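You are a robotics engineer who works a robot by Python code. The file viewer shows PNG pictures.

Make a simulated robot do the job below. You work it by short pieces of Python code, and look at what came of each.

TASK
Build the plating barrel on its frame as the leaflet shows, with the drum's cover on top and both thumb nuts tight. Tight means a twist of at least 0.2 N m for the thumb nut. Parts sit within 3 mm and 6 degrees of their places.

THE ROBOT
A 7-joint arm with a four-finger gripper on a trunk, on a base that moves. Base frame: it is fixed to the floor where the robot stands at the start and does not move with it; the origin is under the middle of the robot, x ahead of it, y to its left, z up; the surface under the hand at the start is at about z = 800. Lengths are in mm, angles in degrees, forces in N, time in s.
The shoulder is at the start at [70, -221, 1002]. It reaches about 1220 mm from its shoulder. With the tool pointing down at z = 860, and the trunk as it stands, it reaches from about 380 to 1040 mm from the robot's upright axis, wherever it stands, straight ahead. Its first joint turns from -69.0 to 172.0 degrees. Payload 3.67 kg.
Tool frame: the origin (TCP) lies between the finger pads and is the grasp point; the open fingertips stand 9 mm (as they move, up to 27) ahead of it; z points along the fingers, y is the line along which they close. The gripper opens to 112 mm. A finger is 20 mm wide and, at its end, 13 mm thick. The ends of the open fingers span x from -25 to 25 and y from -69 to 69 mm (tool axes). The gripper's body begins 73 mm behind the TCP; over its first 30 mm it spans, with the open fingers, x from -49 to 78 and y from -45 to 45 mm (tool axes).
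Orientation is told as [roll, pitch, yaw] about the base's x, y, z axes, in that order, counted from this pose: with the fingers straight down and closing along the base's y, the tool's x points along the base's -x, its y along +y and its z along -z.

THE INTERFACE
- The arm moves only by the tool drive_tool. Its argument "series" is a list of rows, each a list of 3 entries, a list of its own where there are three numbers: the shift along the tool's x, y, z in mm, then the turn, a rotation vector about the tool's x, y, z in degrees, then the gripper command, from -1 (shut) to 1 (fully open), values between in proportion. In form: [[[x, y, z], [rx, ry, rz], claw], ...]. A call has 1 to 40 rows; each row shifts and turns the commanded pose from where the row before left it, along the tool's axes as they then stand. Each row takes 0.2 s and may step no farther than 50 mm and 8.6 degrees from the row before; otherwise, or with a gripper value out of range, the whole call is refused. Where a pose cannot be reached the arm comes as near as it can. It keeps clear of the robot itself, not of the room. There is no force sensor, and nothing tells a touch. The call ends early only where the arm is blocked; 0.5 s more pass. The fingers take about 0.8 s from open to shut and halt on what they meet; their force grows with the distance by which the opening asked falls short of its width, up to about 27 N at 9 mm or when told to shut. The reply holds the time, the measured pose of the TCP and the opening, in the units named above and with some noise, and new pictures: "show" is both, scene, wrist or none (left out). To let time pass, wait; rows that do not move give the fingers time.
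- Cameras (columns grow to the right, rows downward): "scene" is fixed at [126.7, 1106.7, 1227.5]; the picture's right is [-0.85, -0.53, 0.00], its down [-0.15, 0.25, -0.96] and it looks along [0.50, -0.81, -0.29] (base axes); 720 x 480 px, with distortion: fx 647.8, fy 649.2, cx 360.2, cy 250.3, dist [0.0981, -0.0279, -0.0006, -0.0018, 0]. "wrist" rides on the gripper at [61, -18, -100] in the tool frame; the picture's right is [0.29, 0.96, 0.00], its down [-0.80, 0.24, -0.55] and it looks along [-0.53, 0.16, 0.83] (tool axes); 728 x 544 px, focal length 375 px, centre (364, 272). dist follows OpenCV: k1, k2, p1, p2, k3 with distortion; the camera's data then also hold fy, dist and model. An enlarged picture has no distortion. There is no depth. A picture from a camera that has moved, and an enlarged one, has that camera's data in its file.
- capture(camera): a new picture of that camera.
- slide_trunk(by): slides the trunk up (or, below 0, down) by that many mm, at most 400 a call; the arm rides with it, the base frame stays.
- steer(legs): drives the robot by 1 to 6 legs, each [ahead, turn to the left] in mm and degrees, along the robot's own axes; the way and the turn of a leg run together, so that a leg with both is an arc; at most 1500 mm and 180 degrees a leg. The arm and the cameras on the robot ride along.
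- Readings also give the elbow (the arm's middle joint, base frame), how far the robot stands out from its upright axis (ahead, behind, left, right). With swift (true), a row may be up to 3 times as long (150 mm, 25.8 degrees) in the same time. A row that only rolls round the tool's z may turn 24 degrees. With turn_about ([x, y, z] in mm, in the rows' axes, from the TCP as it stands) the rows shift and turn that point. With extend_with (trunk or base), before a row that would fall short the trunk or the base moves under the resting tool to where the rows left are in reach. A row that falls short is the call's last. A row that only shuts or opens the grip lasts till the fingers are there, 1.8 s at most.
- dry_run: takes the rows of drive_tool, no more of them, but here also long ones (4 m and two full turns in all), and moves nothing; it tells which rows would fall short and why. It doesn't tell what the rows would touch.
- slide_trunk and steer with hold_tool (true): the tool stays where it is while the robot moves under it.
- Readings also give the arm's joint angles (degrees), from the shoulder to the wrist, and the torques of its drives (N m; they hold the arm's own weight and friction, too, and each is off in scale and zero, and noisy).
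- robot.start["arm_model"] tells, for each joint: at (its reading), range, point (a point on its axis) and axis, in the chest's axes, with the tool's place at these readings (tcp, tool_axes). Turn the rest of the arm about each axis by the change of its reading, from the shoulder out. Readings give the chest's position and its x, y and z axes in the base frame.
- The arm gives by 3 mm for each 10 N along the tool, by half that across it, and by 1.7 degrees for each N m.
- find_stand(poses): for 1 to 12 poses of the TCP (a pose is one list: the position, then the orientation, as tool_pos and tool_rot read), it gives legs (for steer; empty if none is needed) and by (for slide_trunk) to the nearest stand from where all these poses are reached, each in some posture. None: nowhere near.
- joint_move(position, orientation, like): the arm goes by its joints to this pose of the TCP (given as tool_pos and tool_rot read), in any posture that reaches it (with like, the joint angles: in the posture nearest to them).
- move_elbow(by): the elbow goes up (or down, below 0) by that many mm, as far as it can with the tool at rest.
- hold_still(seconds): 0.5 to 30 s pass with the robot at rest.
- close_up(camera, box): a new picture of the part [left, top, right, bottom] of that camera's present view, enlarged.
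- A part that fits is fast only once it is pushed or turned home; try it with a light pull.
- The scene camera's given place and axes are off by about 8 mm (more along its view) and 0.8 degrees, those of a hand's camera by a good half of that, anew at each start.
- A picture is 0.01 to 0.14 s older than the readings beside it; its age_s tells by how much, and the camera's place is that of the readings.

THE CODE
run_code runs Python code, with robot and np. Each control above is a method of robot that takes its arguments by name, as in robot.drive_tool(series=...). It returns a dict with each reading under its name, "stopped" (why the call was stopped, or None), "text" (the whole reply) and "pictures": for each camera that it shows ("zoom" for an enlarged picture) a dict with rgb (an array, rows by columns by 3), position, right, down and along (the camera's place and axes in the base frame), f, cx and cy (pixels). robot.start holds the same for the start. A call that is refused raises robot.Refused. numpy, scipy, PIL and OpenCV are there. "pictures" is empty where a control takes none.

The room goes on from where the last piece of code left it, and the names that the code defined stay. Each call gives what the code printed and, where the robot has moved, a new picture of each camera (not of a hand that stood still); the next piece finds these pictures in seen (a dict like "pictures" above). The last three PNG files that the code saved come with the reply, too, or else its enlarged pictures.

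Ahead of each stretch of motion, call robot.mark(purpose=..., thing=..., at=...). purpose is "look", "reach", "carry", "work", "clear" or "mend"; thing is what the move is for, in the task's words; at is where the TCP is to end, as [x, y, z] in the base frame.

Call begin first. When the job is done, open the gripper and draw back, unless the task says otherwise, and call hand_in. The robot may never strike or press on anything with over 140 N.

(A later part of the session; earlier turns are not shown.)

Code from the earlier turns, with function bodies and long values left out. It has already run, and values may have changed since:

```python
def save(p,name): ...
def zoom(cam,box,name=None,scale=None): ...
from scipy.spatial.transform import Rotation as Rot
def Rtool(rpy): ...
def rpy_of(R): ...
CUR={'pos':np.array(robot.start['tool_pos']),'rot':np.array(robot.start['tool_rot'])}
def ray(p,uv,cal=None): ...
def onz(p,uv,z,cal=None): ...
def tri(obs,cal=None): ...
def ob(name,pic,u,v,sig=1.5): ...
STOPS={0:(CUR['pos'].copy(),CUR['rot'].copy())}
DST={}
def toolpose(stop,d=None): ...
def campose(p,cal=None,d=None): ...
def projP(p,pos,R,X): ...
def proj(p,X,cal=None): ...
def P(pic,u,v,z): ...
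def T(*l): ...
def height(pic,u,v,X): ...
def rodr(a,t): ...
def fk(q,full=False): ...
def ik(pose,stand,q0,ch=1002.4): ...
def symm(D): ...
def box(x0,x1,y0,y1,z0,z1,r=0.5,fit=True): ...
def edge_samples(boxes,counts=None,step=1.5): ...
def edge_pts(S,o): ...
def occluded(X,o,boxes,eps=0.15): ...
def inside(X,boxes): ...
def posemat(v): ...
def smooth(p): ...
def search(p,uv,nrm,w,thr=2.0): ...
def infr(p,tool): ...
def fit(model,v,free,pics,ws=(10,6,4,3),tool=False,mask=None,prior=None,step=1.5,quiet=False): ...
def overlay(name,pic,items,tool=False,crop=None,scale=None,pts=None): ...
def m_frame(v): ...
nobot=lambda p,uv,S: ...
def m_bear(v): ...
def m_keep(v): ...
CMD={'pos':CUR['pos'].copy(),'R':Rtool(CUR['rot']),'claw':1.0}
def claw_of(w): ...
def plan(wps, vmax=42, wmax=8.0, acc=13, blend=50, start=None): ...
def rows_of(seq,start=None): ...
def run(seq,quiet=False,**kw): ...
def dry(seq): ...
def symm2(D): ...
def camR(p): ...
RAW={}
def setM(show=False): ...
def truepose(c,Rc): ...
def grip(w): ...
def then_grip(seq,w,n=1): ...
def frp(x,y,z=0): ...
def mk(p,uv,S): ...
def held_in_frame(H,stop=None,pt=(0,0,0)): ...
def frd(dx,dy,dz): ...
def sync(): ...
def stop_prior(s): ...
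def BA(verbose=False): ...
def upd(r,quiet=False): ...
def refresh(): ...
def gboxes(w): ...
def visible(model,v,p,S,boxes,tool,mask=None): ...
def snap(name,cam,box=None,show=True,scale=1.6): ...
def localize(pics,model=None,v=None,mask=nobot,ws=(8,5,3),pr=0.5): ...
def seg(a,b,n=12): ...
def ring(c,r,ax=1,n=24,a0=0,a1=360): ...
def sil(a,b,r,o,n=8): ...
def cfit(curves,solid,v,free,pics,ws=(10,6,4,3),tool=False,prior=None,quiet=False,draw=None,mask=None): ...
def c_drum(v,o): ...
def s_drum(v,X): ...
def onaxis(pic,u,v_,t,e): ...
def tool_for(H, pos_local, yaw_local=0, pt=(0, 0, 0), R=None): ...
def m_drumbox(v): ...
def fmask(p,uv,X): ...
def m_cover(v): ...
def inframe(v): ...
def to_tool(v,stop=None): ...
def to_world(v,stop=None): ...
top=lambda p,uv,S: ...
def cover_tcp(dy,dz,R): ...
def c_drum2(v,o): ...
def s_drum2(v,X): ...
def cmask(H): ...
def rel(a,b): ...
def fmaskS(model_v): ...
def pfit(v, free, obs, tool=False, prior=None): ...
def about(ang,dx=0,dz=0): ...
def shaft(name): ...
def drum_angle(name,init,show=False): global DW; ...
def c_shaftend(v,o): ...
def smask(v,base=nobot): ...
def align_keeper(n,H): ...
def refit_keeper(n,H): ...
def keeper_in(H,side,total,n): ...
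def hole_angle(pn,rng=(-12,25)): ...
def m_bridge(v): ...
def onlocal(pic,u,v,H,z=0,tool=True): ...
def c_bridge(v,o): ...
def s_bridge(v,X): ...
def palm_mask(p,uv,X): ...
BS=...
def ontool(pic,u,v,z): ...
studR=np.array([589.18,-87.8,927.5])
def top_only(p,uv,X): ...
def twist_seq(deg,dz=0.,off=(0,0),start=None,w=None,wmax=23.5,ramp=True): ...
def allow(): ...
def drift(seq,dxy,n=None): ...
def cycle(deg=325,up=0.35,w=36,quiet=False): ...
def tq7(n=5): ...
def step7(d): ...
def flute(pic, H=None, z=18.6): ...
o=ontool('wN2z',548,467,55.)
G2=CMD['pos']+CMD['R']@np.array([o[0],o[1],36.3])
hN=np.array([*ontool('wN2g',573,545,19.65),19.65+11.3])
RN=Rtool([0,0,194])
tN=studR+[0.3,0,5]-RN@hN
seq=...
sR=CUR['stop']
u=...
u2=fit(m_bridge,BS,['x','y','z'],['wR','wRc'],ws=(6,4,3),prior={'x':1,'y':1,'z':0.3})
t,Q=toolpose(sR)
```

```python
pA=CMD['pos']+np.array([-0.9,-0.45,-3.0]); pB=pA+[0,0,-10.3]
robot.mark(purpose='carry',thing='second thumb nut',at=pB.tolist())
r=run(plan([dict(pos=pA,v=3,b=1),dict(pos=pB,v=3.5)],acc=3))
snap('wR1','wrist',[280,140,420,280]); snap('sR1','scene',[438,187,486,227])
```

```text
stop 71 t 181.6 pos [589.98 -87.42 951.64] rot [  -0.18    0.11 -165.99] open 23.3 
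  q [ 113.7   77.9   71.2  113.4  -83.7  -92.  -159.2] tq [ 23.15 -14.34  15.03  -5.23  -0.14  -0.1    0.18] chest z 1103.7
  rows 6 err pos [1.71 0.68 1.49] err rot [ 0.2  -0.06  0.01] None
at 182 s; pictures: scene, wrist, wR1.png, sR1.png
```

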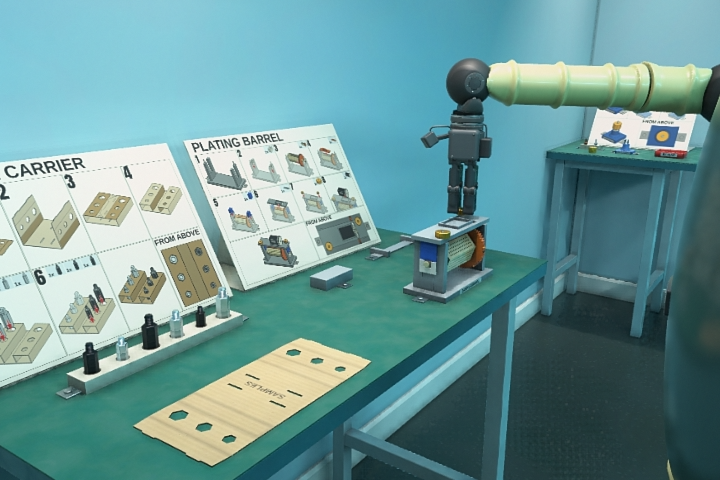

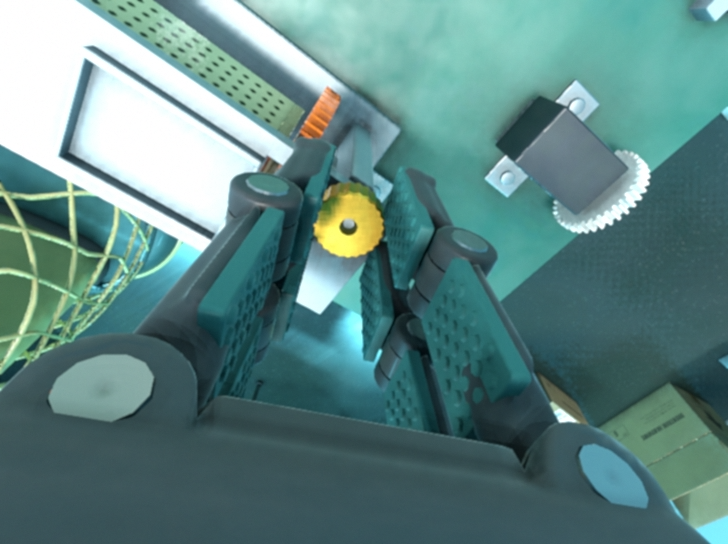

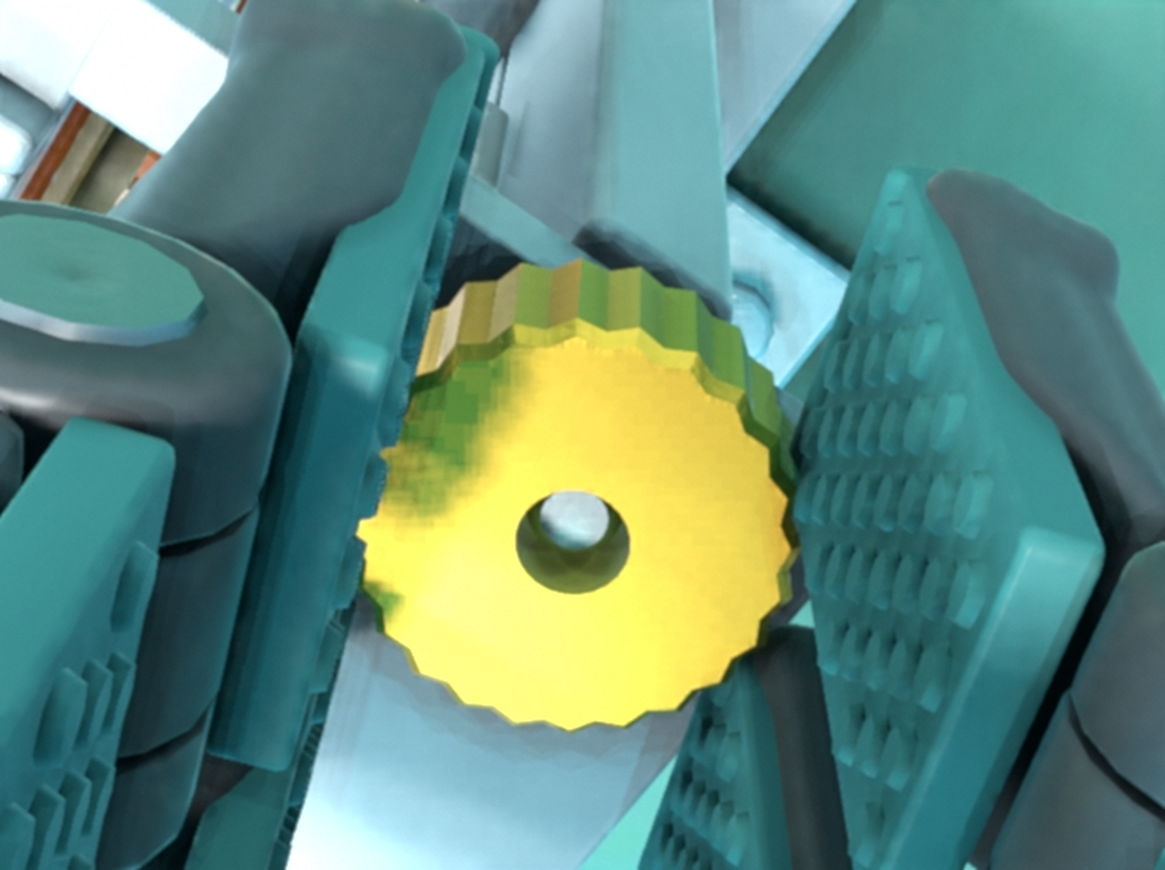

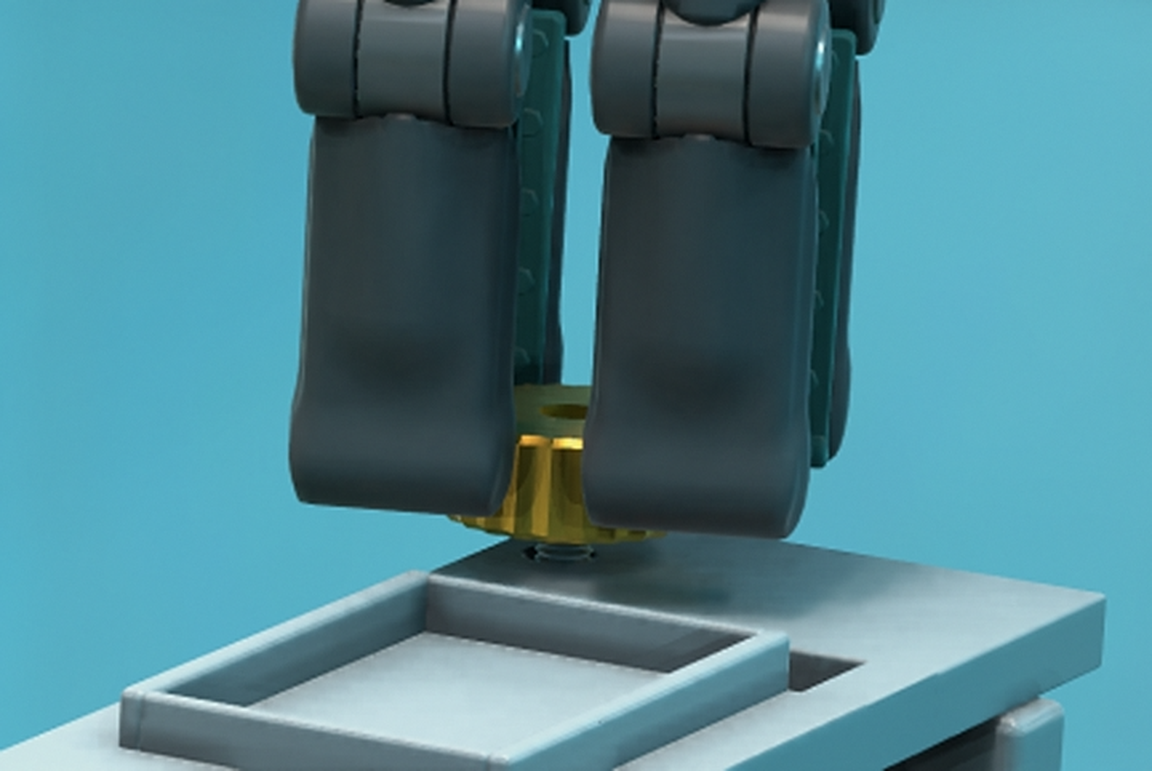

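```python
def cycle2(deg=325,zend=None,w=34,dxy=(0,0),dz=None,arc=1.5):
    seq=twist_seq(deg,-deg/360. if dz is None else dz); seq=drift(seq,dxy,6); seq=then_grip(seq,w)
    z0=seq[-1][0][2]; back=twist_seq(-deg,0,start=dict(pos=seq[-1][0],R=seq[-1][1],claw=seq[-1][2])); n=len(back)
    top=max(z0,zend)+arc
    zs=np.interp(np.arange(1,n+1),[0,2,n-2,n],[z0,top,top,zend])
    seq+=[(np.array([p[0],p[1],z]),R,c) for (p,R,c),z in zip(back,zs)]
    return run(then_grip(seq,0))
robot.mark(purpose='work',thing='second thumb nut',at=(CMD['pos']+[0.5,0.2,0]).tolist())
r=cycle2(zend=950.6,dxy=(0.5,0.2),dz=-0.3)
snap('wR2','wrist',[280,140,420,280]); snap('sR2','scene',[438,187,486,227])
```

```text
stop 72 t 189.2 pos [589.89 -88.12 950.22] rot [   0.03    0.11 -165.76] open 23.3 
  q [ 110.6   78.    74.   113.4  -84.5  -92.2 -159.3] tq [ 27.3  -13.85  18.71  -5.4   -0.28   0.05   0.1 ] chest z 1108.9
  rows 32 err pos [ 1.13 -0.22 -0.38] err rot [-0.01 -0.11  0.24] None
at 189 s; pictures: scene, wrist, wR2.png, sR2.png
```

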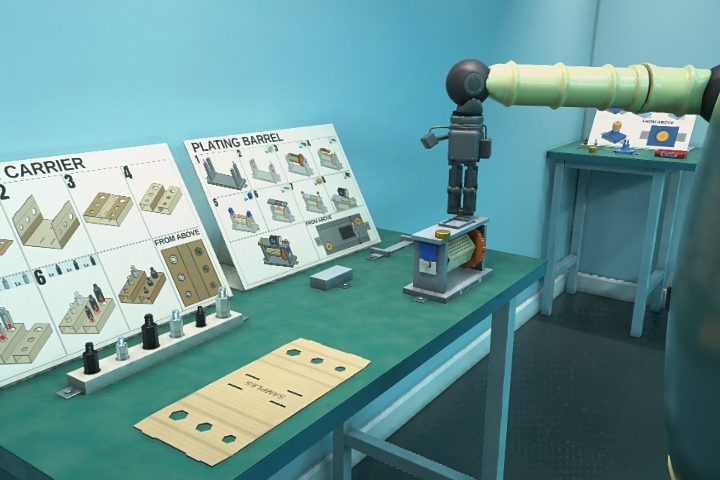

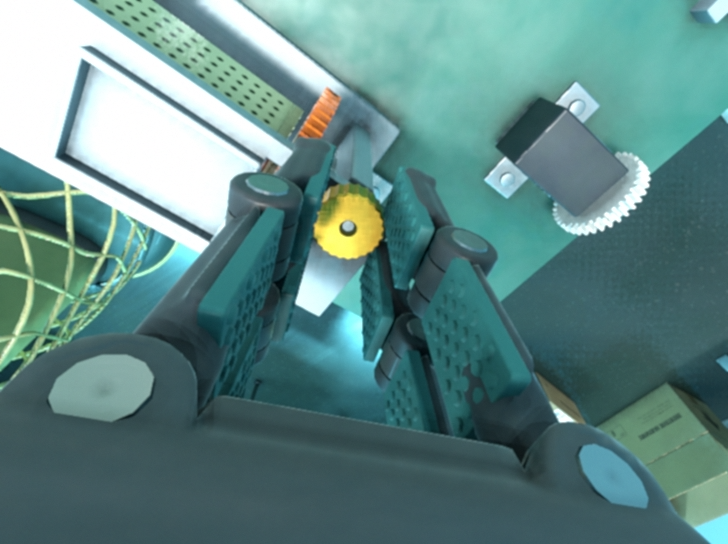

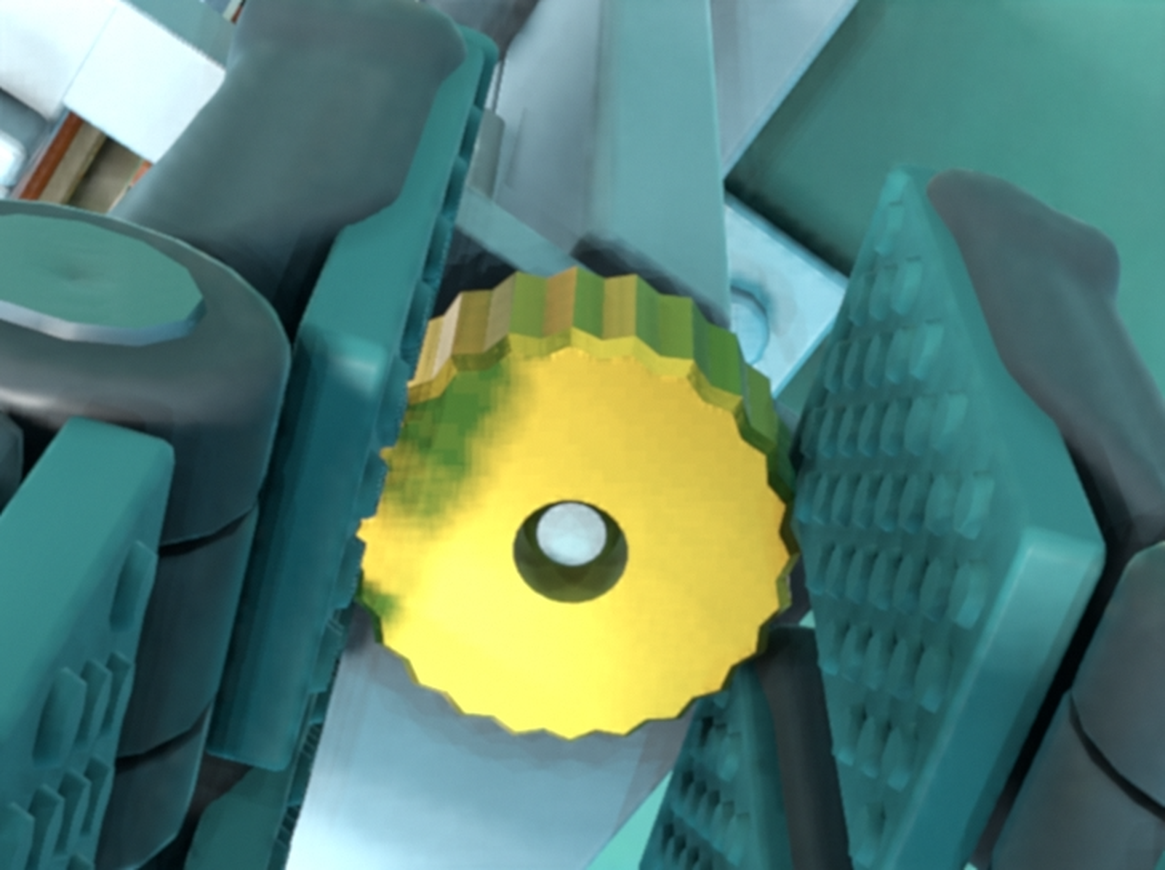

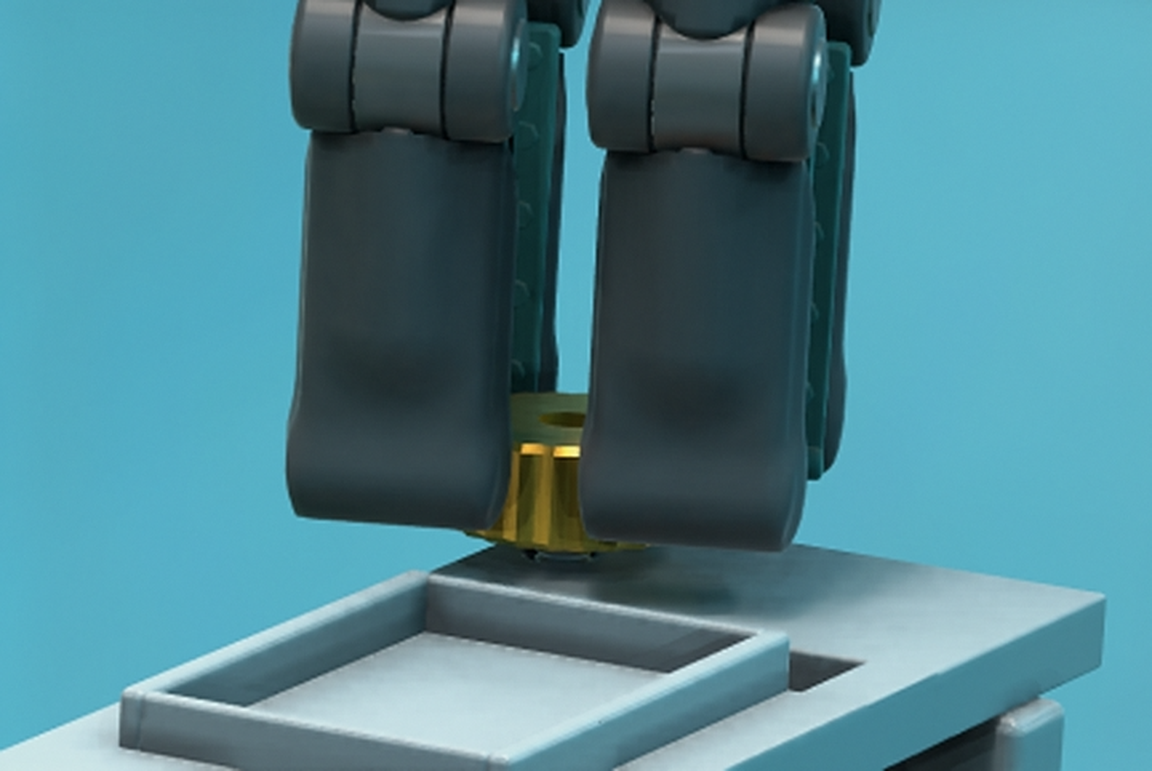

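```python
robot.mark(purpose='work',thing='second thumb nut',at=(CMD['pos']+[0.3,0,0.8]).tolist())
r=cycle2(zend=951.4,dxy=(0.3,-0.1),dz=-0.4)
if not r['stopped']: r=cycle2(zend=951.4,dz=-0.8)
snap('wR3','wrist',[280,140,420,280]); snap('sR3','scene',[438,187,486,227])
```

```text
stop 73 t 196.8 pos [589.94 -87.22 951.09] rot [  -0.24   -0.   -165.82] open 23.3 
  q [ 115.3   77.7   69.7  113.2  -83.2  -92.  -159.5] tq [ 27.02 -16.28  18.61  -5.08  -0.16  -0.03   0.05] chest z 1101.3
  rows 32 err pos [ 0.88  0.78 -0.31] err rot [0.23 0.06 0.18] None
stop 74 t 204.4 pos [590.39 -87.45 950.3 ] rot [  -0.3     0.13 -165.73] open 23.3 
  q [ 116.7   77.6   68.4  113.2  -83.   -91.7 -159.7] tq [ 27.08 -17.21  18.86  -4.83  -0.12   0.28   0.14] chest z 1098.7
  rows 32 err pos [ 1.33  0.54 -1.1 ] err rot [ 0.32 -0.06  0.27] None
at 204 s; pictures: scene, wrist, wR3.png, sR3.png
```

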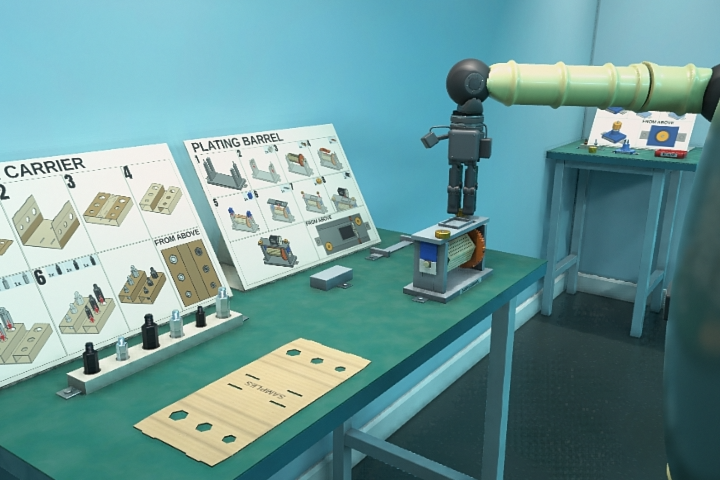

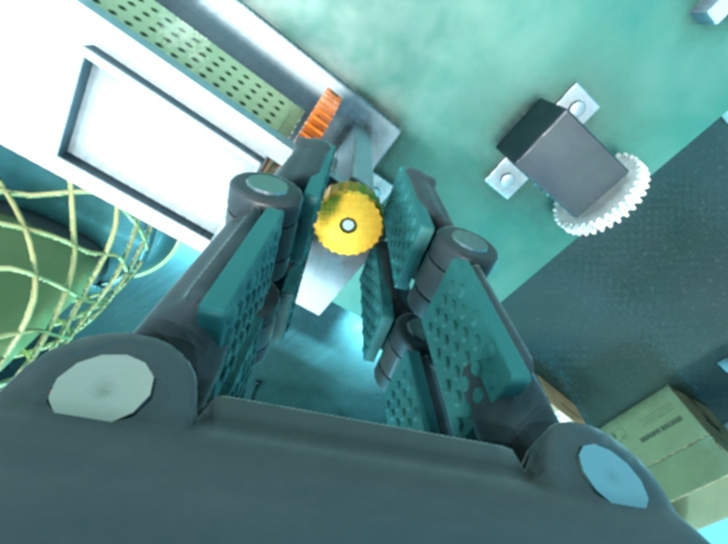

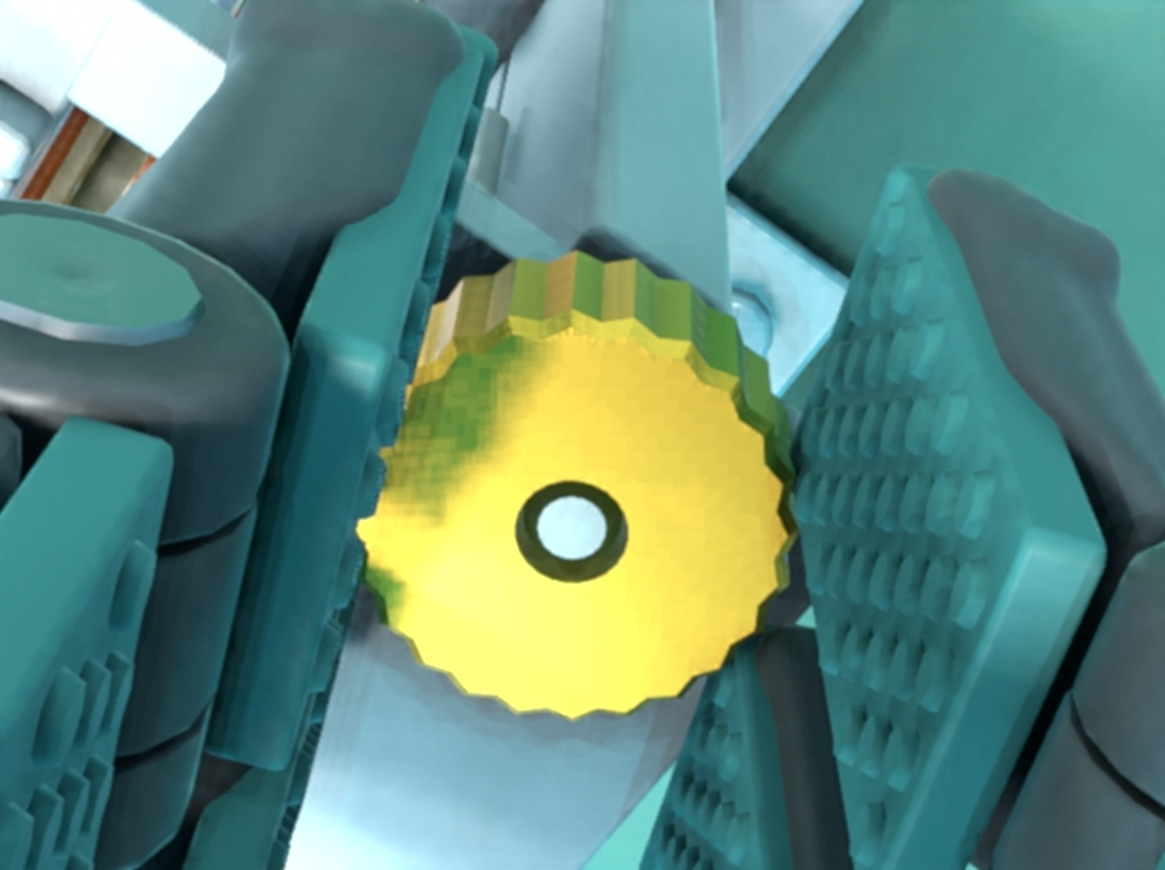

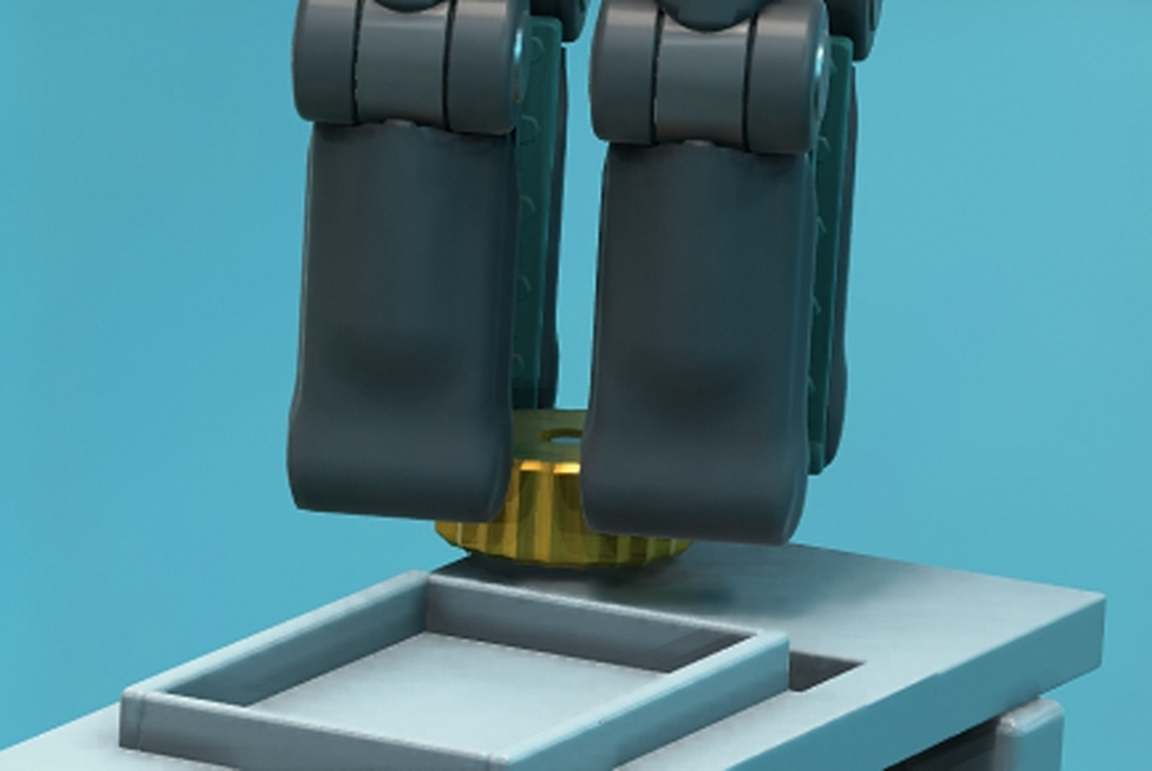

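```python
robot.mark(purpose='work',thing='second thumb nut',at=[CMD['pos'][0],CMD['pos'][1],947.0])
seq=then_grip(twist_seq(328,-0.8),34)
z0=seq[-1][0][2]; back=twist_seq(-332,0,start=dict(pos=seq[-1][0],R=seq[-1][1],claw=seq[-1][2]),wmax=23.9); n=len(back); print(n)
zs=np.interp(np.arange(1,n+1),[0,2,n-2,n],[z0,952.6,952.6,947.3])
seq+=[(np.array([p[0],p[1],z]),R,c) for (p,R,c),z in zip(back,zs)]
r=run(then_grip(seq,0))
snap('wR4','wrist',[280,140,420,280]); snap('sR4','scene',[438,187,486,227])
```

```text
15
Traceback (most recent call last):
  File "code125", line 6, in <module>
    r=run(then_grip(seq,0))
  File "code25", line 41, in run
    r=robot.drive_tool(series=rows_of(seq),**kw); upd(r,quiet)
Refused: row 30 steps farther than a row can; nothing moved
at 204 s; pictures: scene, wrist
```

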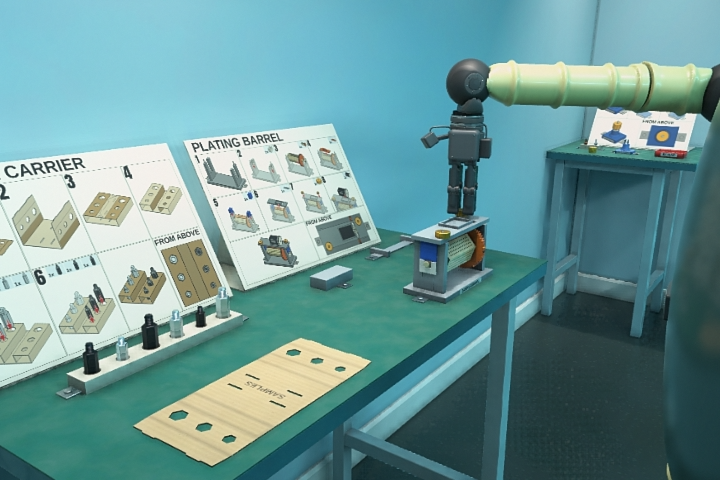

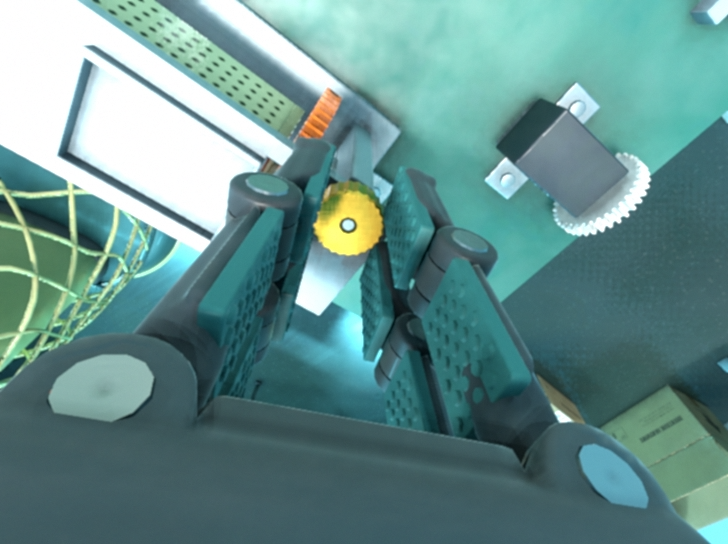

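```python
seq=then_grip(twist_seq(328,-0.8),34)
p,R0,c=seq[-1]; z0=p[2]
angs=np.cumsum([12]+[23.6]*13+[8.2,5]); zs=[z0+0.7,z0+1.5]+[z0+1.5]*11+[z0+0.3,948.3,947.3]
print(angs[-1],z0,len(zs),len(angs))
seq+=[(np.array([p[0],p[1],z]),R0@Rot.from_euler('z',-a,degrees=True).as_matrix(),c) for a,z in zip(angs,zs)]
r=run(then_grip(seq,0))
snap('wR4','wrist',[280,140,420,280]); snap('sR4','scene',[438,187,486,227])
```

```text
332.0 950.6 16 16
stop 75 t 212.1 pos [590.03 -87.8  945.47] rot [ -0.1    0.36 -81.54] open 23.5 
  q [ 119.3   77.3   65.1  113.2  -82.5  -91.1 -163.5] tq [ 26.68 -18.35  19.1   -5.15  -0.3   -0.03   0.04] chest z 1093.7
  rows 33 err pos [ 0.97  0.2  -1.83] err rot [  0.25   0.3  -53.54] None
at 212 s; pictures: scene, wrist, wR4.png, sR4.png
```

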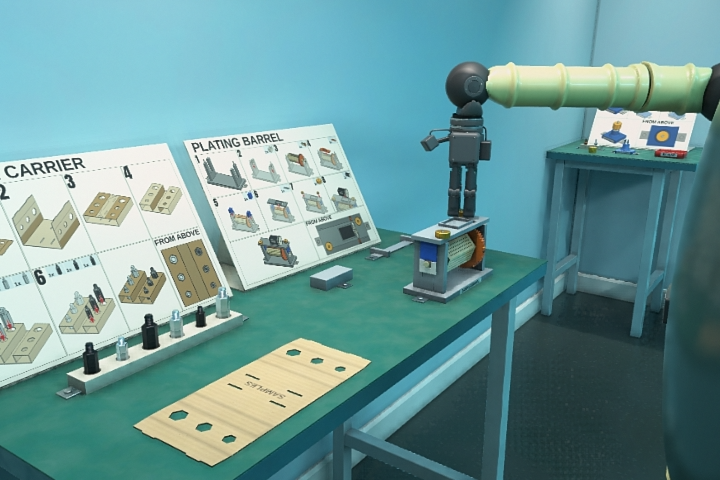

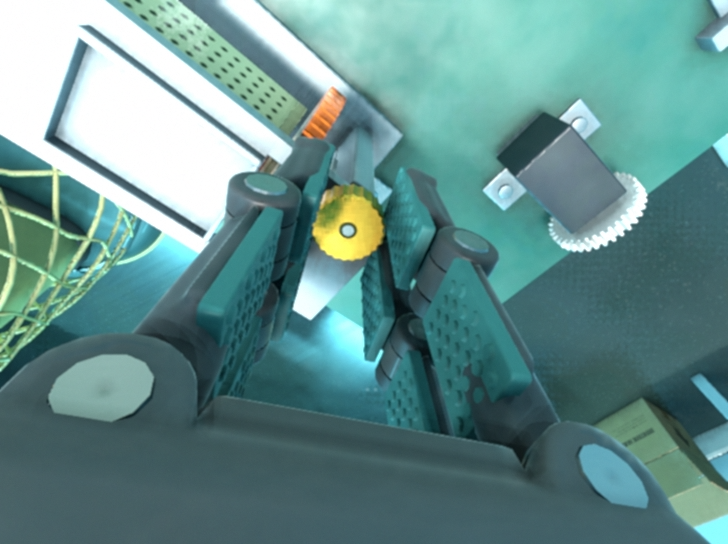

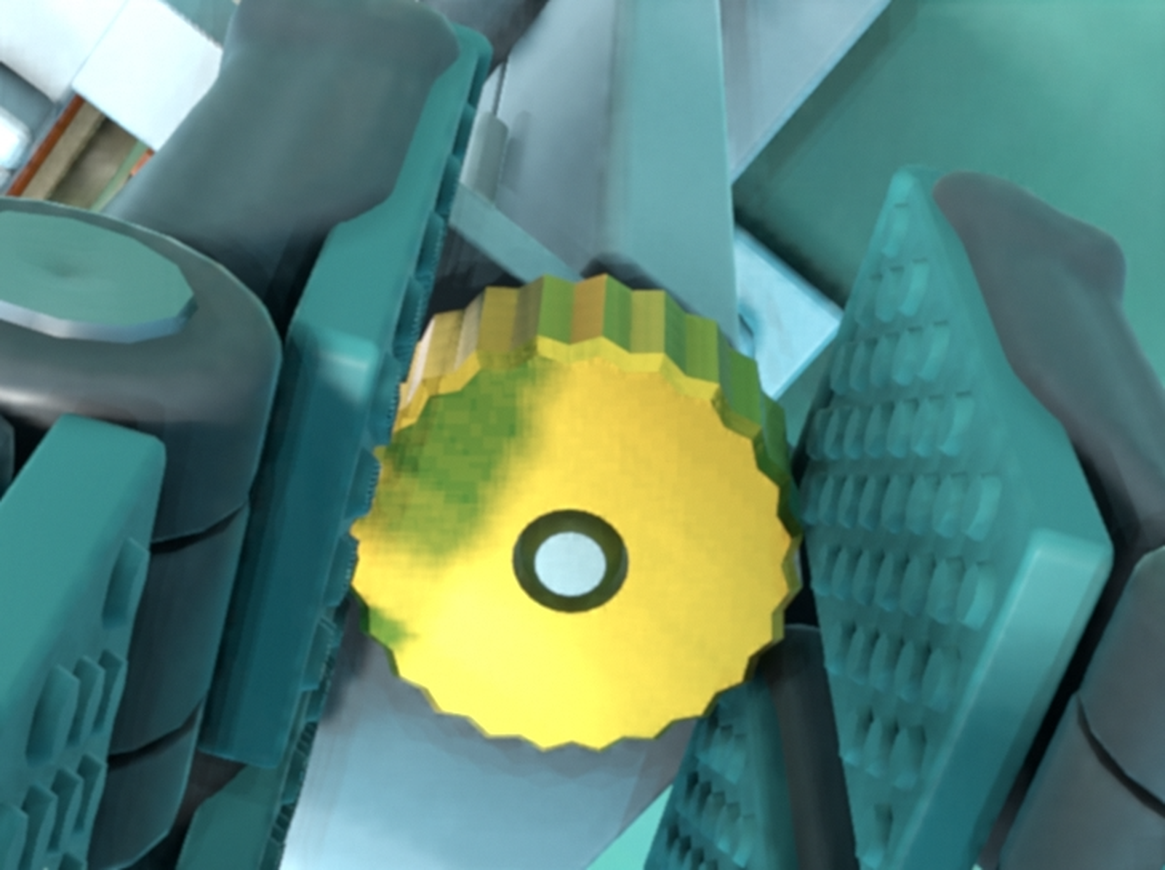

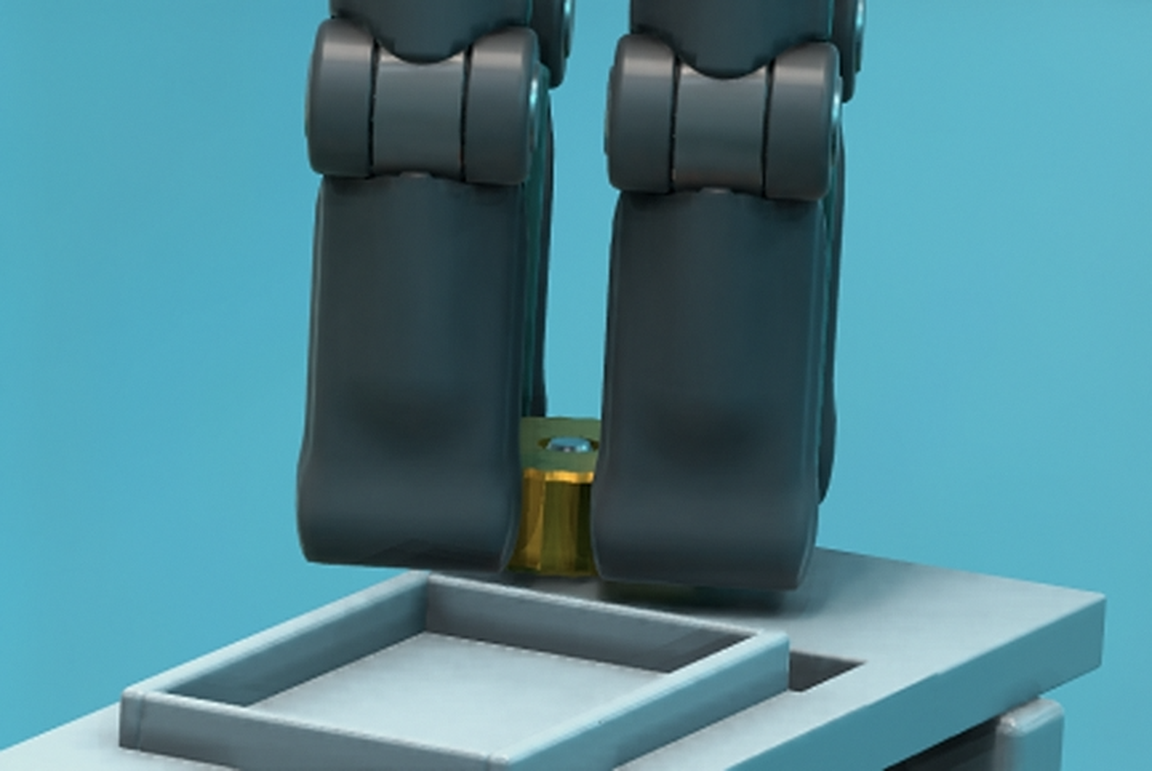

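```python
R0=np.diag([-1.,1.,-1.])
print(rpy_of(CMD['R']), CUR['r']['tool_rot'], allow())
```

```text
[   0.    0. -162.] [-0.4, -0.1, -161.9] [330.0, 0.0]
at 212 s; pictures: none, as the robot has not moved
```

```python
s=CUR['stop']; STOPS[s]=truepose(*RAW[s][2:]); DST[s]=stop_prior(s); refresh(); print(CUR['pos'],CUR['rot'])
robot.mark(purpose='work',thing='second thumb nut',at=(CMD['pos']-[0,0,0.3]).tolist())
r=run(drift(twist_seq(212,-0.1),(0.3,0.1)))
snap('wR5','wrist',[280,140,420,280]); snap('sR5','scene',[438,187,486,227])
```

```text
[590.03 -87.8  945.47] [  -0.41   -0.04 -161.94]
stop 76 t 214.7 pos [589.12 -87.88 945.59] rot [  0.01   0.1  -13.93] open 23.5 
  q [124.9  76.6  58.8 113.3 -81.8 -89.8  48.4] tq [ 28.6  -22.97  19.37  -6.48  -0.25   0.37   0.09] chest z 1092.6
  rows 11 err pos [-0.24  0.02 -1.61] err rot [0.03 0.1  0.07] None
at 215 s; pictures: scene, wrist, wR5.png, sR5.png
```

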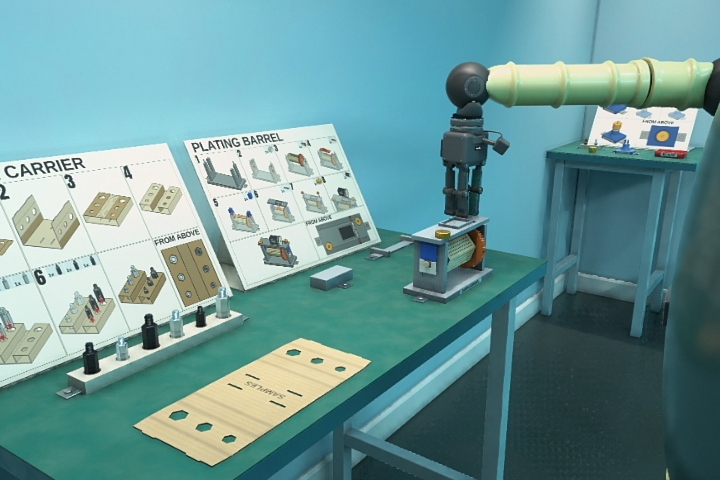

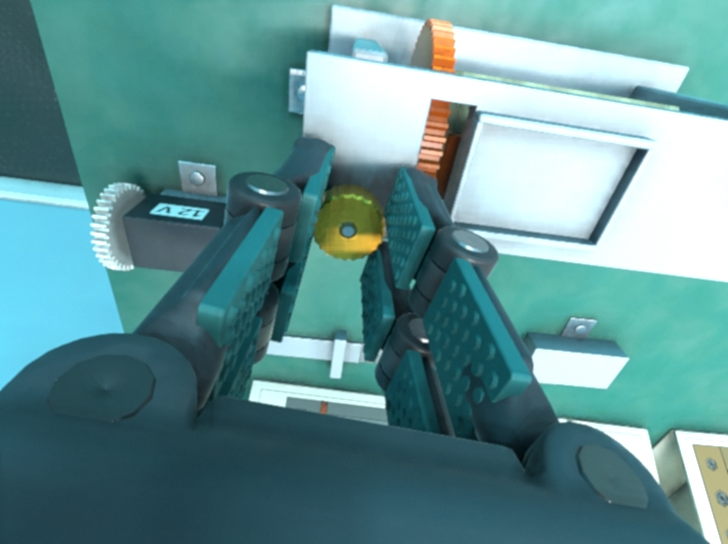

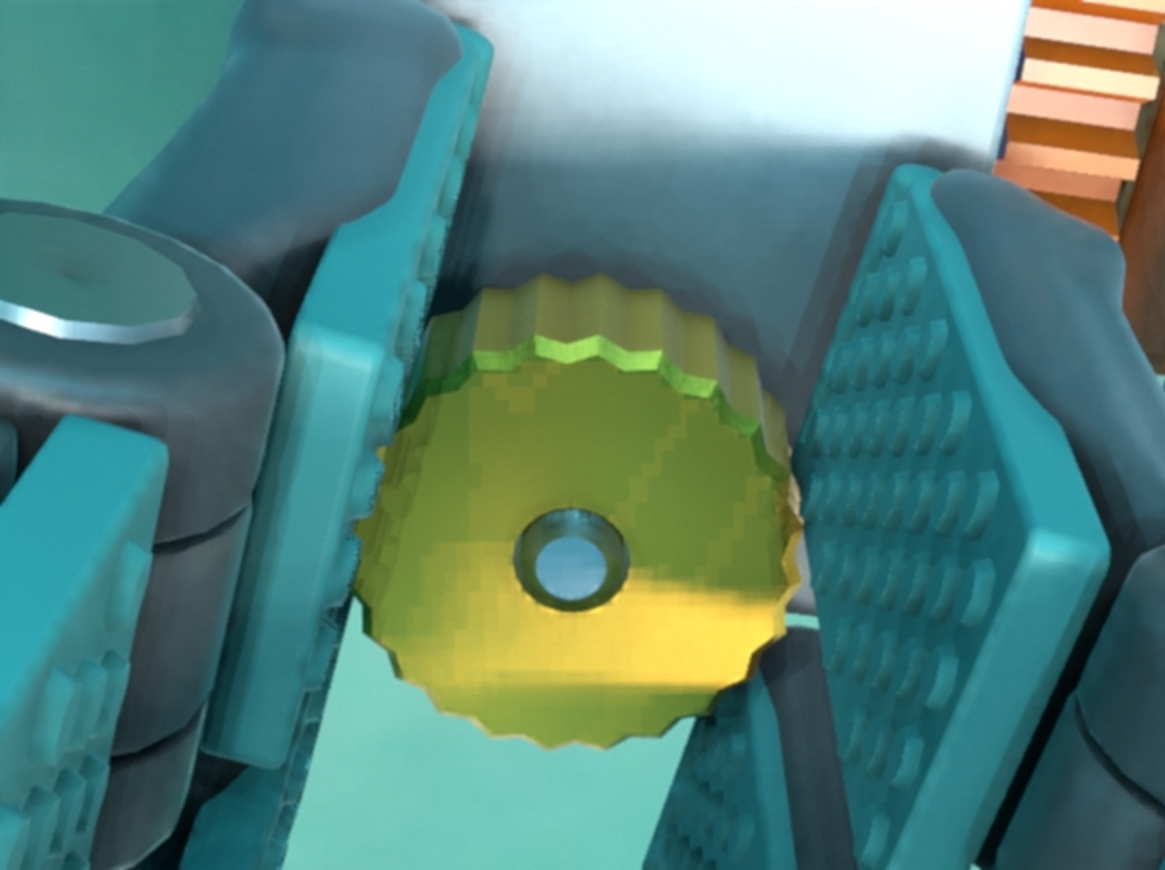

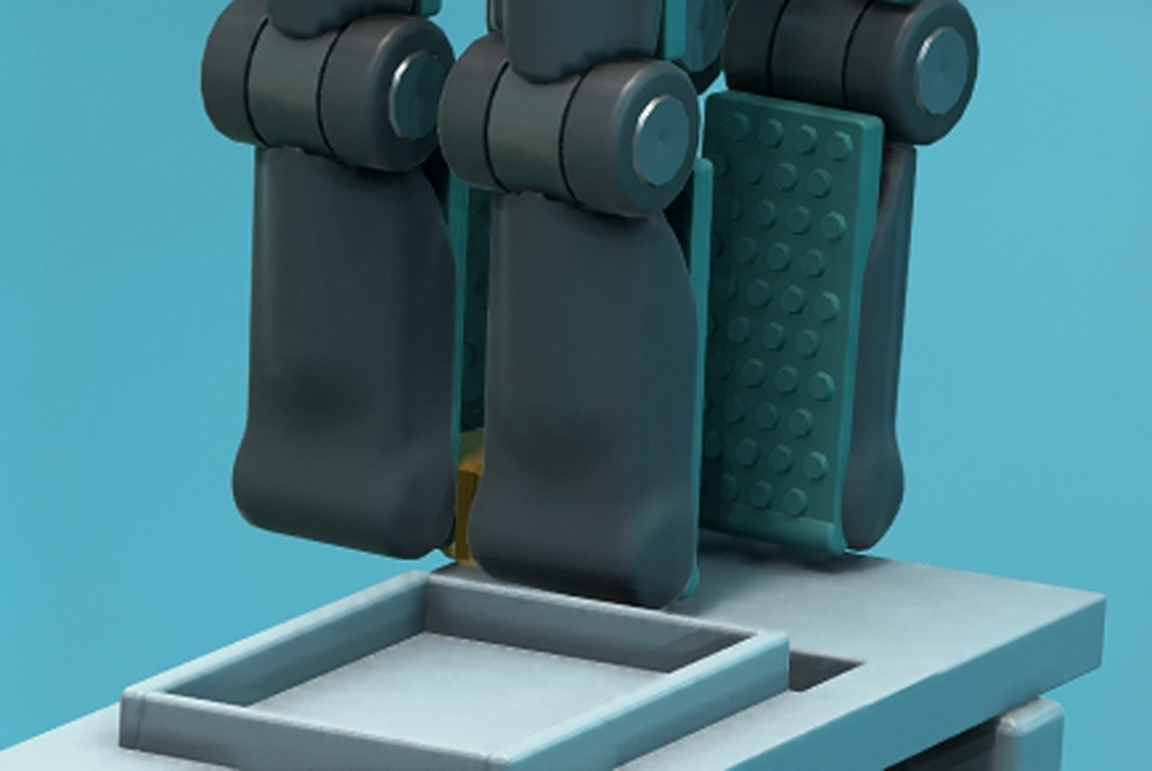

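```python
snap('wRm2','wrist',[80,150,260,285],show=False); snap('wRg','wrist',[390,10,550,180],show=False)
for i in range(5):
    r=step7(23.5); snap('wR6%d'%i,'wrist',[280,140,420,280],show=i>=2)
    if CUR['tq'][6]>0.5 or r['stopped'] or CUR['q'][6]>146: break
```

```text
+ 23.5 q7 72.1 tq7 0.26 lag -0.2 open 23.5 t 215.3 None
+ 23.5 q7 95.5 tq7 0.24 lag -0.1 open 23.5 t 215.9 None
+ 23.5 q7 118.7 tq7 0.29 lag 0.2 open 23.5 t 216.5 None
+ 23.5 q7 142.0 tq7 0.27 lag 0.5 open 22.8 t 217.0 None
+ 23.5 q7 165.4 tq7 0.29 lag 0.6 open 22.8 t 217.6 None
at 218 s; pictures: scene, wrist, wR62.png, wR63.png, wR64.png
```

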